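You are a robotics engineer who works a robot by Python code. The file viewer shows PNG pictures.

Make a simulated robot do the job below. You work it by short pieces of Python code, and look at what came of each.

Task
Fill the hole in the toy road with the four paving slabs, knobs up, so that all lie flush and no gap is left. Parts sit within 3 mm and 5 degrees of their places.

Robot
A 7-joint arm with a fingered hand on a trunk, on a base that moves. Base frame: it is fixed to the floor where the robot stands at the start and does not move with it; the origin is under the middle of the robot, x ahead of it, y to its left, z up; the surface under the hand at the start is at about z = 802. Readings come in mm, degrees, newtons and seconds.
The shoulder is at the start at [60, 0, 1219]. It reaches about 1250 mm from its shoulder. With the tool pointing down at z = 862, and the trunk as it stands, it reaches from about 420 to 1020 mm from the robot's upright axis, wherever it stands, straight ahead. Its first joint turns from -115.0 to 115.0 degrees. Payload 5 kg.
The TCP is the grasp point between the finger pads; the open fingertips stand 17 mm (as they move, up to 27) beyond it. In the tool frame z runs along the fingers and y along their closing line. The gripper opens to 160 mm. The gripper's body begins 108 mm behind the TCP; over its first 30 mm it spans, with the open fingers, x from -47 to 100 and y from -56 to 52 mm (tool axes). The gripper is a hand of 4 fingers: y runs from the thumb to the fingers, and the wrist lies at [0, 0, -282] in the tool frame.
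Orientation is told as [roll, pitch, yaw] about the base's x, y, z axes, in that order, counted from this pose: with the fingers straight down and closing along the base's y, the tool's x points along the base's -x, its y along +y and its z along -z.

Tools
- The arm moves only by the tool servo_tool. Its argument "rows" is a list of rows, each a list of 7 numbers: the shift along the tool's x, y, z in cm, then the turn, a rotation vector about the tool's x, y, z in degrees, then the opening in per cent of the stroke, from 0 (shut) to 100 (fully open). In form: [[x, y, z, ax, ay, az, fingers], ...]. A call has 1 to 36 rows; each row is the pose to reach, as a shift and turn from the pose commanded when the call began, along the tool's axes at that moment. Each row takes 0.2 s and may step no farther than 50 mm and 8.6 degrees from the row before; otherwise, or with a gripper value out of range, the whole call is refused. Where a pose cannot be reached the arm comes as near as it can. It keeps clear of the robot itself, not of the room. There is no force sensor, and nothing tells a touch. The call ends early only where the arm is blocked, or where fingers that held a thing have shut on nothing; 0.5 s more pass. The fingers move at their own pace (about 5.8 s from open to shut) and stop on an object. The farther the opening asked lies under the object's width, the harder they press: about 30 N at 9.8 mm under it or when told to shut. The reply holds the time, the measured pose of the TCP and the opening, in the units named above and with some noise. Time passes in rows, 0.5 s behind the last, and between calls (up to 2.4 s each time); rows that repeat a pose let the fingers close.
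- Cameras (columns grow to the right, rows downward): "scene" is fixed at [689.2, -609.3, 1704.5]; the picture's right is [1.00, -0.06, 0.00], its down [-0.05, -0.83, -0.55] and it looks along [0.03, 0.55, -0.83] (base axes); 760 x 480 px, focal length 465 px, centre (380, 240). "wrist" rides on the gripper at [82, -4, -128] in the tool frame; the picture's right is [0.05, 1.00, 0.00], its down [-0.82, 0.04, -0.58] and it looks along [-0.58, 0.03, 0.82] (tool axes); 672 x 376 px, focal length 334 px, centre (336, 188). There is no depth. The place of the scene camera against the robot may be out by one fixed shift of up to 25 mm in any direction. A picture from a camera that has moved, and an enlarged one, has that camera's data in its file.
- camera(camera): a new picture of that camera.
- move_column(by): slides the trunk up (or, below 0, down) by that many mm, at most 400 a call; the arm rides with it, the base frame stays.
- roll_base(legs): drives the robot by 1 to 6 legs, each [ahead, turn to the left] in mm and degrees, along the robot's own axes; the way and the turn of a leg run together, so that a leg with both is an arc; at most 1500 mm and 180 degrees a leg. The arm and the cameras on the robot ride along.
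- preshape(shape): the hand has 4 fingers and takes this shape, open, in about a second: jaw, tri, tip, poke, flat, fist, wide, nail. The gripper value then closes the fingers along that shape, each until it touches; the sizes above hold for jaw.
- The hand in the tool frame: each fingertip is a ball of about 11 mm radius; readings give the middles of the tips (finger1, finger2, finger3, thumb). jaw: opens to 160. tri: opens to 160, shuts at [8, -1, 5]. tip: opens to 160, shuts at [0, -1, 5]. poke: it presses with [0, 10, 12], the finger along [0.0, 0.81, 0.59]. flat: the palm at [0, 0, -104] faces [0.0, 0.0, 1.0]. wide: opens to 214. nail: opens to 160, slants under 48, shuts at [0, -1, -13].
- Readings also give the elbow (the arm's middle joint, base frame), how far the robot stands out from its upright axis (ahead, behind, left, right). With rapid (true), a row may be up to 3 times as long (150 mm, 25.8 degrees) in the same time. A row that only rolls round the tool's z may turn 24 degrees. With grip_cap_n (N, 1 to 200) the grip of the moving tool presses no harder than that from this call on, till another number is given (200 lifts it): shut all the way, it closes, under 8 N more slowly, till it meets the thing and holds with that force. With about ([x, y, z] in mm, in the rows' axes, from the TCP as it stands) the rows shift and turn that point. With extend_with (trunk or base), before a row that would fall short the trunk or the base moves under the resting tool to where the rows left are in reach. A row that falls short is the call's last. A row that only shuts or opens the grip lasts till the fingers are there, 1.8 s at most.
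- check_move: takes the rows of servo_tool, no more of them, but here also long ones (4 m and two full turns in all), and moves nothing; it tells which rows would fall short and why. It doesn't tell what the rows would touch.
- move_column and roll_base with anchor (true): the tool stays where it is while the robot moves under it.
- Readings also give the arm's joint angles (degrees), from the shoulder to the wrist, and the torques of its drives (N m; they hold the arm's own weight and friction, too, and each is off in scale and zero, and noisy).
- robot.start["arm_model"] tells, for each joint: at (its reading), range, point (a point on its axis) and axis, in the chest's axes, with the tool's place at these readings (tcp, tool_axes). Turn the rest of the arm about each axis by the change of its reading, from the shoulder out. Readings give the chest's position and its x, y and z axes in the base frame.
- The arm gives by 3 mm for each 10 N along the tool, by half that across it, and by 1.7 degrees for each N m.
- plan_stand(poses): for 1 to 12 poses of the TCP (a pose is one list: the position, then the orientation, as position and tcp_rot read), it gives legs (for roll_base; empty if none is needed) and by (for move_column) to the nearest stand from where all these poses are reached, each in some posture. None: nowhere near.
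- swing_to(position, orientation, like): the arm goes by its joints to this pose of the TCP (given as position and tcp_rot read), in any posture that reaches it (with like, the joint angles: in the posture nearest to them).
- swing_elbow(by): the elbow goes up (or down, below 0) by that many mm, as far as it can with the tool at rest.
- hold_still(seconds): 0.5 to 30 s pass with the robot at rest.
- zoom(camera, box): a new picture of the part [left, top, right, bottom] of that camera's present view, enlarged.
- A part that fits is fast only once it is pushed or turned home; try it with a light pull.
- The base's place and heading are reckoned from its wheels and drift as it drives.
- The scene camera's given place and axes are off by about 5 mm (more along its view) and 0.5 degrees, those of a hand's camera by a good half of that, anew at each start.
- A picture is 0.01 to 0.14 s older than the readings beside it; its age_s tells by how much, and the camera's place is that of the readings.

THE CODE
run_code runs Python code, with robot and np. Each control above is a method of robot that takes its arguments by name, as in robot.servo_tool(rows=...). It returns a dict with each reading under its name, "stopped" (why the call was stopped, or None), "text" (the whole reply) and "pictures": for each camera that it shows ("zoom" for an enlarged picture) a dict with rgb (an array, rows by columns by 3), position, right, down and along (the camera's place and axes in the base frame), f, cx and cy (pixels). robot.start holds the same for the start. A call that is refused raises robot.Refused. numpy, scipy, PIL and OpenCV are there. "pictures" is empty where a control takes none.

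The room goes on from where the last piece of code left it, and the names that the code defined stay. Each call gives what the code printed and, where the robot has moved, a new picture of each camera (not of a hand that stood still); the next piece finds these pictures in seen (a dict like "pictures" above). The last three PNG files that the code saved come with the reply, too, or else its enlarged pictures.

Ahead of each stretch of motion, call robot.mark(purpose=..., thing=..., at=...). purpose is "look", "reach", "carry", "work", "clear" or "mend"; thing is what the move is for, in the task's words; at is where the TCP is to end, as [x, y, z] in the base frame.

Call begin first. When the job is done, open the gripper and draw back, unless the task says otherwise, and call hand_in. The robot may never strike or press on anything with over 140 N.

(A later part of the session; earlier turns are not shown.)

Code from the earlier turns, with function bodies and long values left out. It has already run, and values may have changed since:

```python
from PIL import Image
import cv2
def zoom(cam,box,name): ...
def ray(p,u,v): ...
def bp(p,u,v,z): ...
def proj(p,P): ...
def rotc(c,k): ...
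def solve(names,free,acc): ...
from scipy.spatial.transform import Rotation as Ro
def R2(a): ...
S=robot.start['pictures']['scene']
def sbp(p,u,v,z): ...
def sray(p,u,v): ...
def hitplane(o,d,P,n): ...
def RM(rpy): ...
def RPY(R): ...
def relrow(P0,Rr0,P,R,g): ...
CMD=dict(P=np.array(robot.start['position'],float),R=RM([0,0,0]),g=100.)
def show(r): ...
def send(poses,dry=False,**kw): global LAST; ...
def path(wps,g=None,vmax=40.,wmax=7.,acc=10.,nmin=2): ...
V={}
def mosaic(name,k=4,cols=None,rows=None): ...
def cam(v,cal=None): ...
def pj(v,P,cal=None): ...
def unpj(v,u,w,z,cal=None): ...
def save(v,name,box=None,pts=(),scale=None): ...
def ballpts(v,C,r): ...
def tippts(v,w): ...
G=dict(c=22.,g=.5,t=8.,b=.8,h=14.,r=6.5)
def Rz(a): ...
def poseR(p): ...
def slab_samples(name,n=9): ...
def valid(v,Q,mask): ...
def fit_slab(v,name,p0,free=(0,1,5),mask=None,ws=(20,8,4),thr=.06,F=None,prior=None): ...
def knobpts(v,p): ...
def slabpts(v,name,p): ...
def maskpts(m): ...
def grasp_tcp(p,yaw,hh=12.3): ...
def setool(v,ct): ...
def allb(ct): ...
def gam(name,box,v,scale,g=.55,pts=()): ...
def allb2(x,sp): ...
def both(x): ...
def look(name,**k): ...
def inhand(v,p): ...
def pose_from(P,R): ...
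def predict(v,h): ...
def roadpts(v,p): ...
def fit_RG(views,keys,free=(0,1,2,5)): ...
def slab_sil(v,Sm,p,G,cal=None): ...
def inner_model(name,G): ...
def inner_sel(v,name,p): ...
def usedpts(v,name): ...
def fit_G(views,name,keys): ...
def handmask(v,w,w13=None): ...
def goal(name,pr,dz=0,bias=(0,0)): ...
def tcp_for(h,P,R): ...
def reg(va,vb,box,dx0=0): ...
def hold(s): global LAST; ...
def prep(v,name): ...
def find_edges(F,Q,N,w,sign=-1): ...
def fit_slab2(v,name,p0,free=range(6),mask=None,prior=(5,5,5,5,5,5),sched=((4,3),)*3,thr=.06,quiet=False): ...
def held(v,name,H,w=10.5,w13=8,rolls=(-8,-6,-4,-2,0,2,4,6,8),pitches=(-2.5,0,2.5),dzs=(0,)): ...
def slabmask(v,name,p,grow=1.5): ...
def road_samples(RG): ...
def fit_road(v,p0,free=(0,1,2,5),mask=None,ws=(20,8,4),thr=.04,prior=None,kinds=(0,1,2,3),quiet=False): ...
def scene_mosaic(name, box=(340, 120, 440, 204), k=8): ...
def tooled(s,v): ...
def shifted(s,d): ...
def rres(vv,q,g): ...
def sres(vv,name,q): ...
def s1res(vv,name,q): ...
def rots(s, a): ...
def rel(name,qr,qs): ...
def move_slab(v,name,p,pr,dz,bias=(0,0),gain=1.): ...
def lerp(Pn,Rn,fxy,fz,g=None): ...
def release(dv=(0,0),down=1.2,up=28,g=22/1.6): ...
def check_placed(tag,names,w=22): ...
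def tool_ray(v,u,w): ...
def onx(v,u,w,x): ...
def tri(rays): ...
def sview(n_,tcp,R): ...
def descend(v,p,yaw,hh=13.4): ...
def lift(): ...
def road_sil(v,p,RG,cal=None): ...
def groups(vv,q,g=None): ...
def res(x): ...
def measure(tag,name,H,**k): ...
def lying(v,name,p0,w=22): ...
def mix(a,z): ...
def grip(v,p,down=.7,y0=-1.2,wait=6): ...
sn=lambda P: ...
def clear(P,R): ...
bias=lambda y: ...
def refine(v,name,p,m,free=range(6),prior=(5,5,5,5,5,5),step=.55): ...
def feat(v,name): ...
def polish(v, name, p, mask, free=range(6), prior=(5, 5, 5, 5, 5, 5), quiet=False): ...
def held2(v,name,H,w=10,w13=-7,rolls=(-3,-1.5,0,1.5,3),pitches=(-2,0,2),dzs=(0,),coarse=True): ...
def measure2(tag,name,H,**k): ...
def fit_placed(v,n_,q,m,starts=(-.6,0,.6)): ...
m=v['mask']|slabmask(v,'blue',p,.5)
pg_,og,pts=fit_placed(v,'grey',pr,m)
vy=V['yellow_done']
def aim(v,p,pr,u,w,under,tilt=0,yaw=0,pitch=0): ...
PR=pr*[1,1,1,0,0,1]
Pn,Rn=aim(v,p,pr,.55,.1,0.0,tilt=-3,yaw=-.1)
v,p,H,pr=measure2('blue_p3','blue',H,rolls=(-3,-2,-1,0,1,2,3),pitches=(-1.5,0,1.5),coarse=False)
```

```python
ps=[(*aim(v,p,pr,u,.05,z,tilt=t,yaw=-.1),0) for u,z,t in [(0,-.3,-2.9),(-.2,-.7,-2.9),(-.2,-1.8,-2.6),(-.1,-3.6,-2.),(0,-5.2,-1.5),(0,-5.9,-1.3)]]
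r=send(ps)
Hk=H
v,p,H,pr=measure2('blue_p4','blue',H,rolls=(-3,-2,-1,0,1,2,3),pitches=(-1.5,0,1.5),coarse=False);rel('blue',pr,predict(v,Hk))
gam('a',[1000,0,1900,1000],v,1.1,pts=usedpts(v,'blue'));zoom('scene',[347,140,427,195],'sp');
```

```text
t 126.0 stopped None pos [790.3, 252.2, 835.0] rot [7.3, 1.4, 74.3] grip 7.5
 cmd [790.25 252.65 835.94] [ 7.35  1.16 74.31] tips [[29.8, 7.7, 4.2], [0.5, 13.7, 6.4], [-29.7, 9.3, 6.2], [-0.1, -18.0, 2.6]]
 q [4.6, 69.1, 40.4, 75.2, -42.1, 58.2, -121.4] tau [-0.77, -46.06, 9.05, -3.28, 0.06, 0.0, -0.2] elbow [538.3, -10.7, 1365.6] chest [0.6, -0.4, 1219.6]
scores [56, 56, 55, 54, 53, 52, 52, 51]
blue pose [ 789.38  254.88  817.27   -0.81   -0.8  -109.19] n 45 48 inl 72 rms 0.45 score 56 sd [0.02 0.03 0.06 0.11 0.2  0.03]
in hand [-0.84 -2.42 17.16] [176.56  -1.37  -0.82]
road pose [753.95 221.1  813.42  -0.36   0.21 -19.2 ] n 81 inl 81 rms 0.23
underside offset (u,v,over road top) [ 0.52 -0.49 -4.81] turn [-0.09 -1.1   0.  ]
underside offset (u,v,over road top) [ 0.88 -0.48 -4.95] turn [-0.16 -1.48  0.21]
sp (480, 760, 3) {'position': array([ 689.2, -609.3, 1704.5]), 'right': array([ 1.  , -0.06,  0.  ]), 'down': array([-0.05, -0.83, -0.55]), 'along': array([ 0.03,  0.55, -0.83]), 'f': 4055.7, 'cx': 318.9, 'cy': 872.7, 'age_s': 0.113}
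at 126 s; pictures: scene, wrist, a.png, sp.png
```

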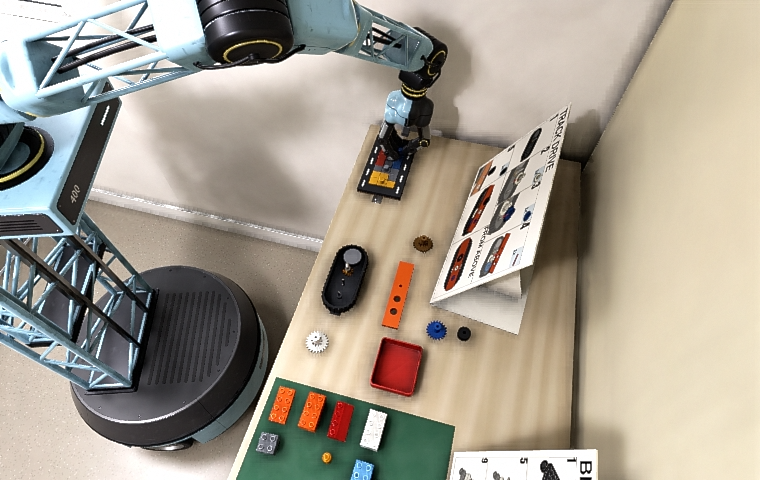

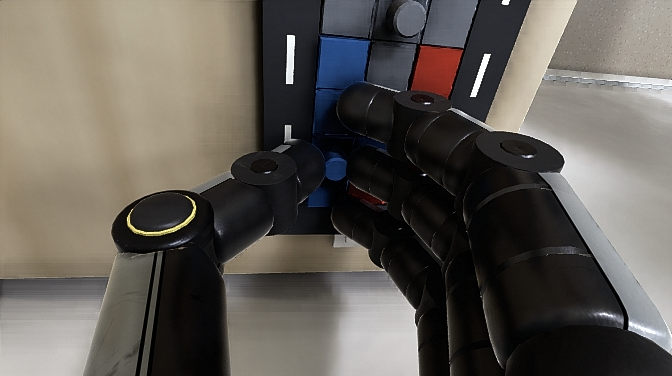

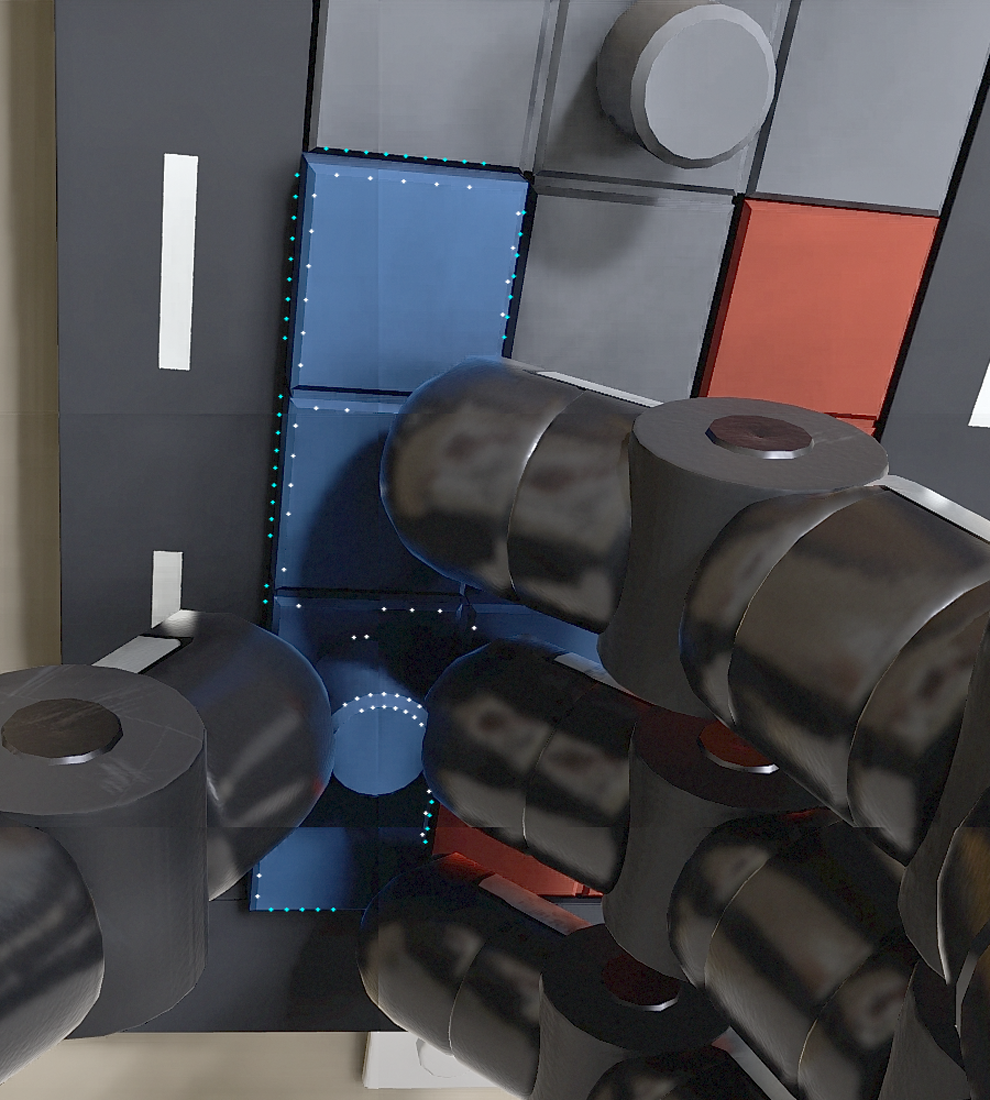

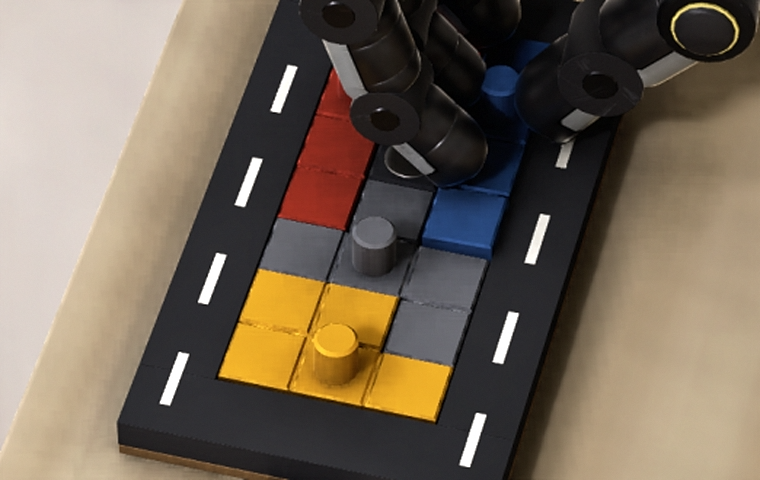

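```python
r=release((-.4,.3),down=0,up=45,g=21/1.6)
v=look('blue_done');m=handmask(v,21)
q=fit_road(v,PR,mask=m,ws=(25,10,5),kinds=(2,3),prior=(5,5,1,1,1,1),quiet=True);q=fit_road(v,q,free=range(6),mask=m,ws=(9,5,4),kinds=(2,3),prior=(5,5,2,.3,.3,1));pts=[]
for n_ in ('blue','grey','red'): pts+=fit_placed(v,n_,q,m,starts=(-1.2,-.6,0,.6,1.2))[2]
gam('a',[1000,0,2000,1000],v,1.1,pts=pts);zoom('scene',[340,132,440,202],'sp');
```

```text
t 128.6 stopped None pos [790.3, 252.7, 877.2] rot [7.5, 1.4, 74.3] grip 21.1
 cmd [789.97 253.07 880.94] [ 7.35  1.16 74.31] tips [[30.4, 21.2, 6.5], [-0.1, 20.7, 5.6], [-30.4, 20.3, 6.3], [-0.5, -24.0, 4.0]]
 q [5.4, 65.9, 41.6, 76.2, -40.5, 60.5, -121.8] tau [-0.59, -48.92, 10.6, -5.83, 0.03, 0.37, -0.21] elbow [528.9, -16.2, 1391.5] chest [1.1, -0.3, 1219.5]
road pose [755.28 221.15 812.41  -0.28  -0.06 -19.08] n 92 inl 92 rms 0.25
blue pose [ 789.48  255.99  812.2    -0.37    0.25 -108.11] n 86 114 inl 191 rms 0.42 score 160 sd [0.01 0.03 0.08 0.08 0.1  0.02]
underside offset (u,v,over road top) [-1.11  0.08 -9.07] turn [-0.18  0.27  0.97]
grey pose [748.14 200.78 812.51  -0.2    0.23  70.77] n 55 65 inl 114 rms 0.27 score 105 sd [0.02 0.03 0.12 0.1  0.07 0.03]
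underside offset (u,v,over road top) [-0.14  0.41 -8.99] turn [-0.01  0.3  -0.14]
red pose [748.54 269.77 812.36  -0.61   0.28 -18.28] n 58 56 inl 113 rms 0.26 score 102 sd [0.02 0.05 0.09 0.24 0.15 0.06]
underside offset (u,v,over road top) [-0.3  -0.33 -8.8 ] turn [-0.41  0.22  0.81]
sp (480, 760, 3) {'position': array([ 689.2, -609.3, 1704.5]), 'right': array([ 1.  , -0.06,  0.  ]), 'down': array([-0.05, -0.83, -0.55]), 'along': array([ 0.03,  0.55, -0.83]), 'f': 3186.6, 'cx': 311.4, 'cy': 740.6, 'age_s': 0.124}
at 129 s; pictures: scene, wrist, a.png, sp.png
```

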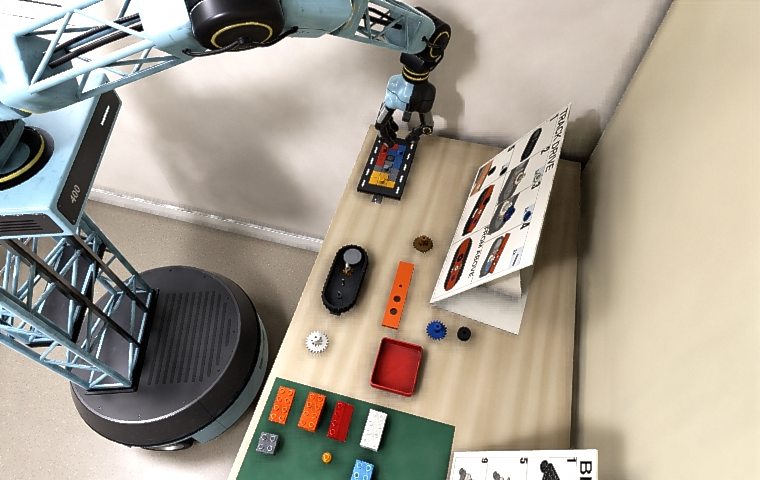

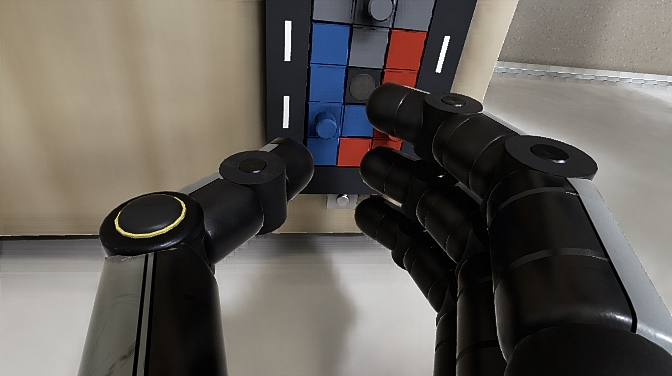

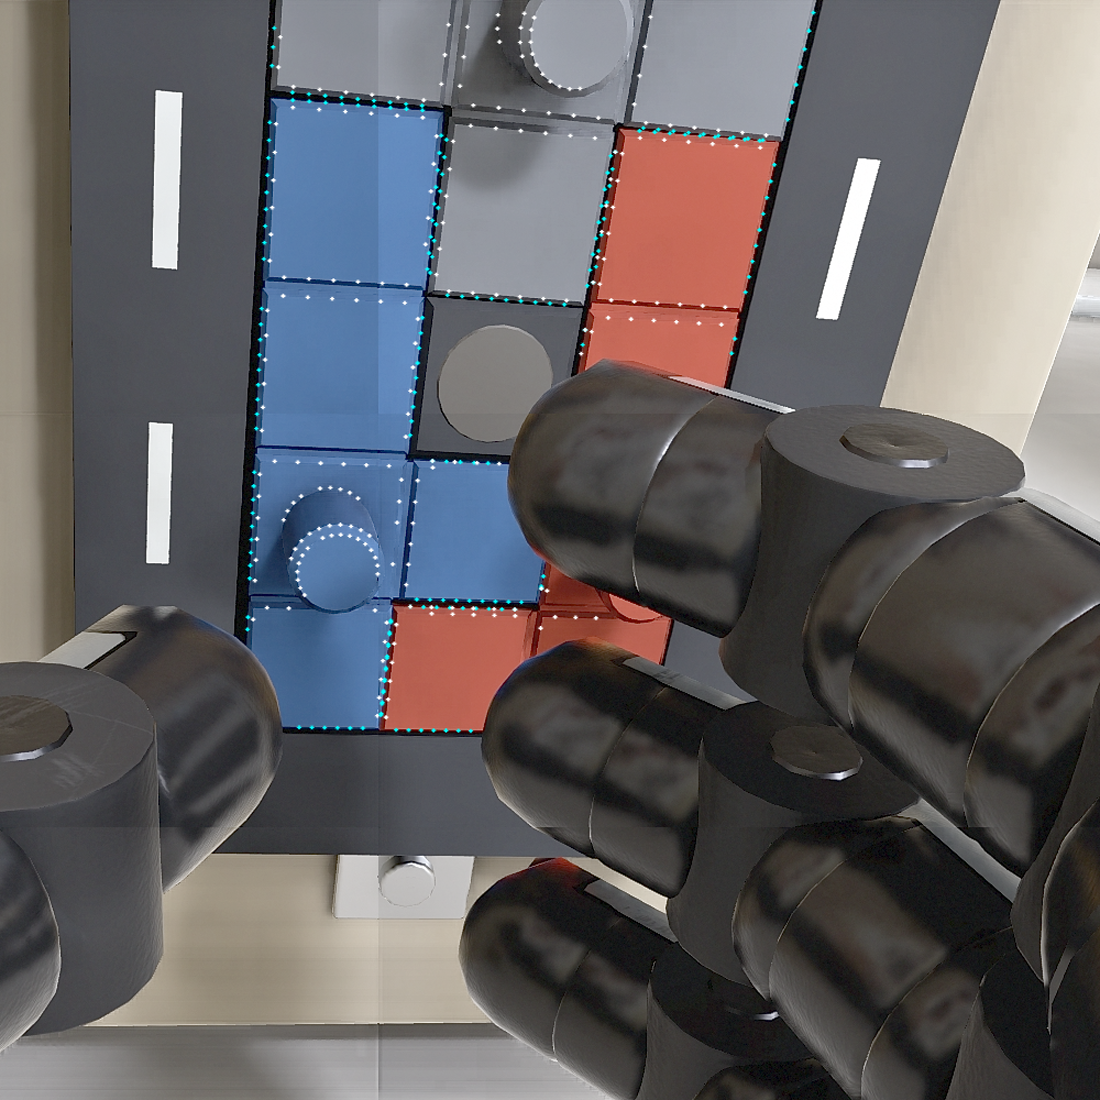

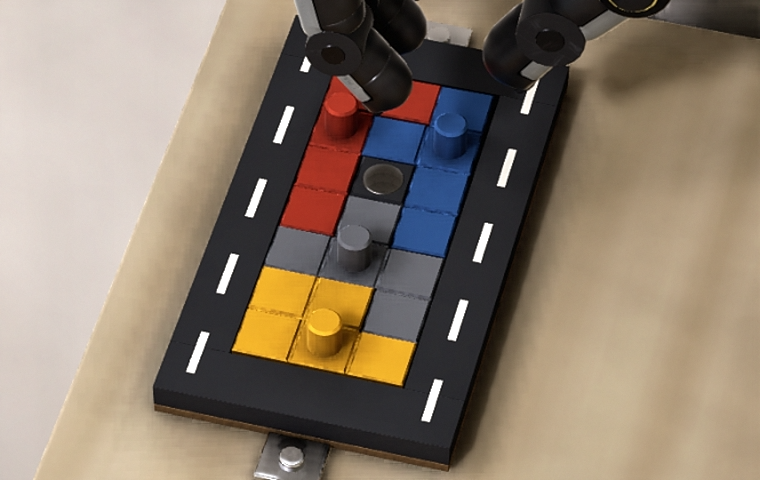

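```python
robot.mark(purpose='clear',thing='toy road',at=[660,60,1040])
r=send(path([[765,205,950,4,.5,70],[660,60,1042,0,0,60]],g=100,vmax=17,acc=4))
a=S['rgb'].astype(np.float32);b=robot.camera(camera='scene')['pictures']['scene']['rgb'].astype(np.float32)
Image.fromarray(cv2.resize(np.hstack([a[90:,230:620],b[90:,230:620],np.clip(np.abs(a-b)*2,0,255)[90:,230:620]]).astype(np.uint8),None,fx=1.3,fy=1.3)).save('a.png')
v=look('final');m=handmask(v,r['grip_width']-5)
q=fit_road(v,PR,free=(0,1,5),mask=m,ws=(14,6,4),kinds=(2,3),quiet=True);q=fit_road(v,q,free=range(6),mask=m,ws=(5,3),kinds=(2,3),prior=(5,5,5,.3,.3,1))
for n_ in ('yellow','grey','blue','red'): fit_placed(v,n_,q,m,starts=(-1.2,-.4,.4,1.2))
cq=pj(v,q[:3]).astype(int);save(v,'b',[cq[0]-330,max(cq[1]-330,0),cq[0]+330,cq[1]+280],scale=1.6)
```

```text
t 133.4 stopped None pos [659.6, 60.1, 1038.5] rot [0.1, 0.0, 59.9] grip 159.4
 cmd [ 660.   60. 1042.] [ 0.  0. 60.] tips [[29.8, 91.2, 5.5], [-0.4, 90.9, 6.9], [-30.6, 89.2, 5.8], [-0.4, -92.3, 3.8]]
 q [30.1, 35.9, 46.4, 111.7, -35.0, 47.5, -114.3] tau [0.05, -33.14, 6.84, -6.67, -0.26, -0.02, -0.14] elbow [350.9, -131.8, 1606.4] chest [0.9, -0.5, 1219.3]
road pose [755.09 219.73 811.52  -0.26   0.16 -19.09] n 284 inl 284 rms 0.13
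yellow pose [733.7  158.57 811.8   -0.5    0.43  70.74] n 90 124 inl 192 rms 0.43 score 158 sd [0.09 0.15 0.31 0.12 0.13 0.07]
underside offset (u,v,over road top) [-0.23  1.16 -9.05] turn [-0.31  0.17 -0.17]
grey pose [747.76 199.07 811.87  -0.09   0.34  70.86] n 108 131 inl 201 rms 0.52 score 143 sd [0.16 0.27 0.45 0.16 0.16 0.1 ]
underside offset (u,v,over road top) [-0.2   0.1  -8.76] turn [ 0.1   0.22 -0.05]
blue pose [ 789.31  254.84  811.04    0.17    0.59 -107.94] n 108 119 inl 191 rms 0.58 score 132 sd [0.22 0.36 0.47 0.14 0.16 0.07]
underside offset (u,v,over road top) [-1.23  0.41 -9.22] turn [0.27 0.54 1.15]
red pose [747.63 266.74 813.44  -0.16   0.34 -18.41] n 108 129 inl 172 rms 0.56 score 124 sd [0.21 0.42 0.55 0.13 0.15 0.05]
underside offset (u,v,over road top) [-0.45 -2.02 -6.88] turn [0.04 0.2  0.68]
at 133 s; pictures: scene, wrist, a.png, b.png
```

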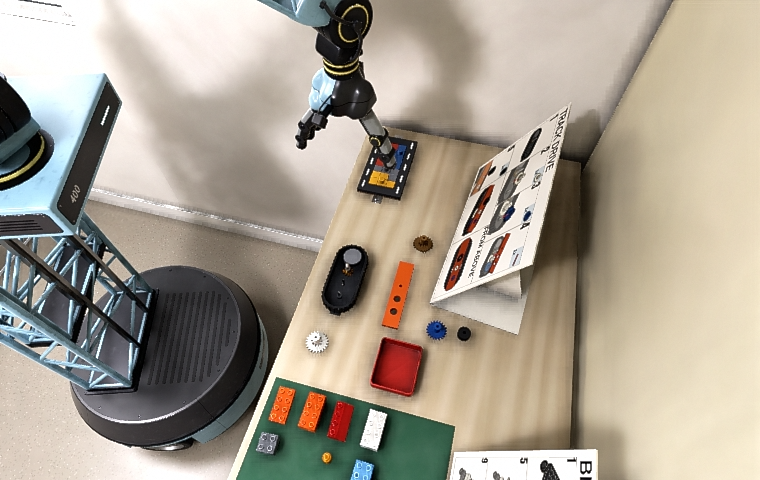

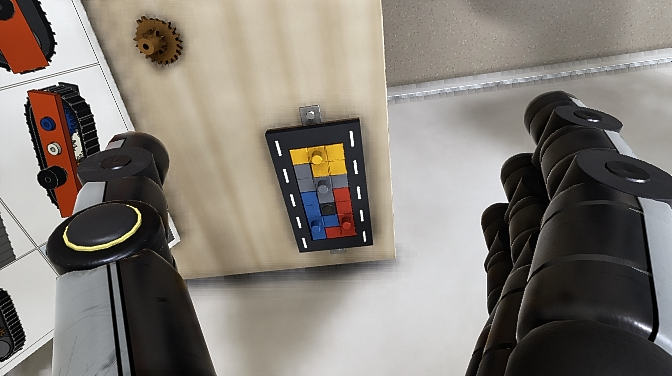

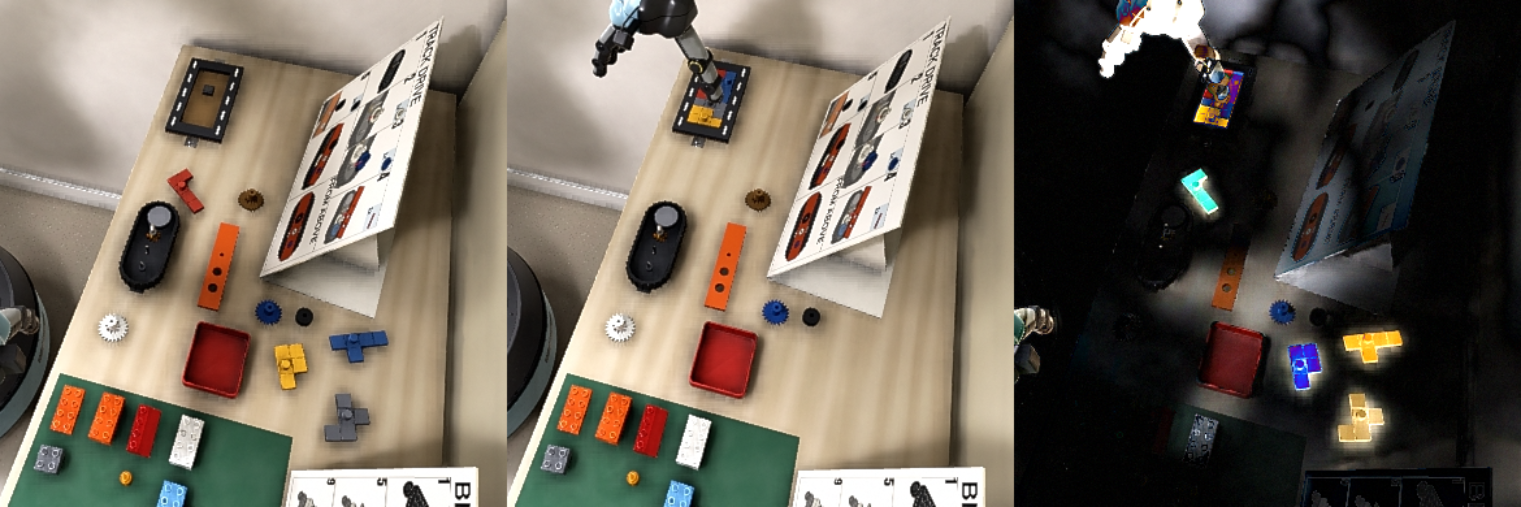

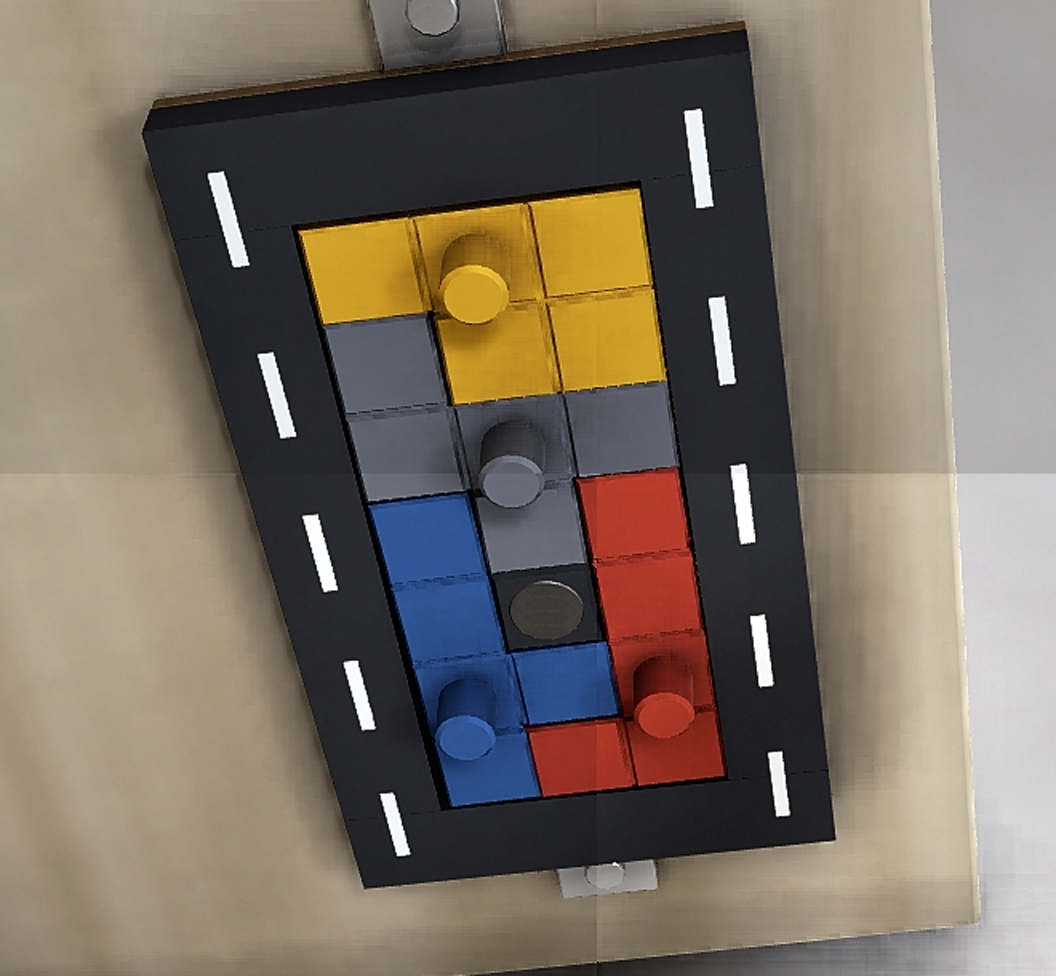

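Request:
hand_in()

```text
Handed in.
```

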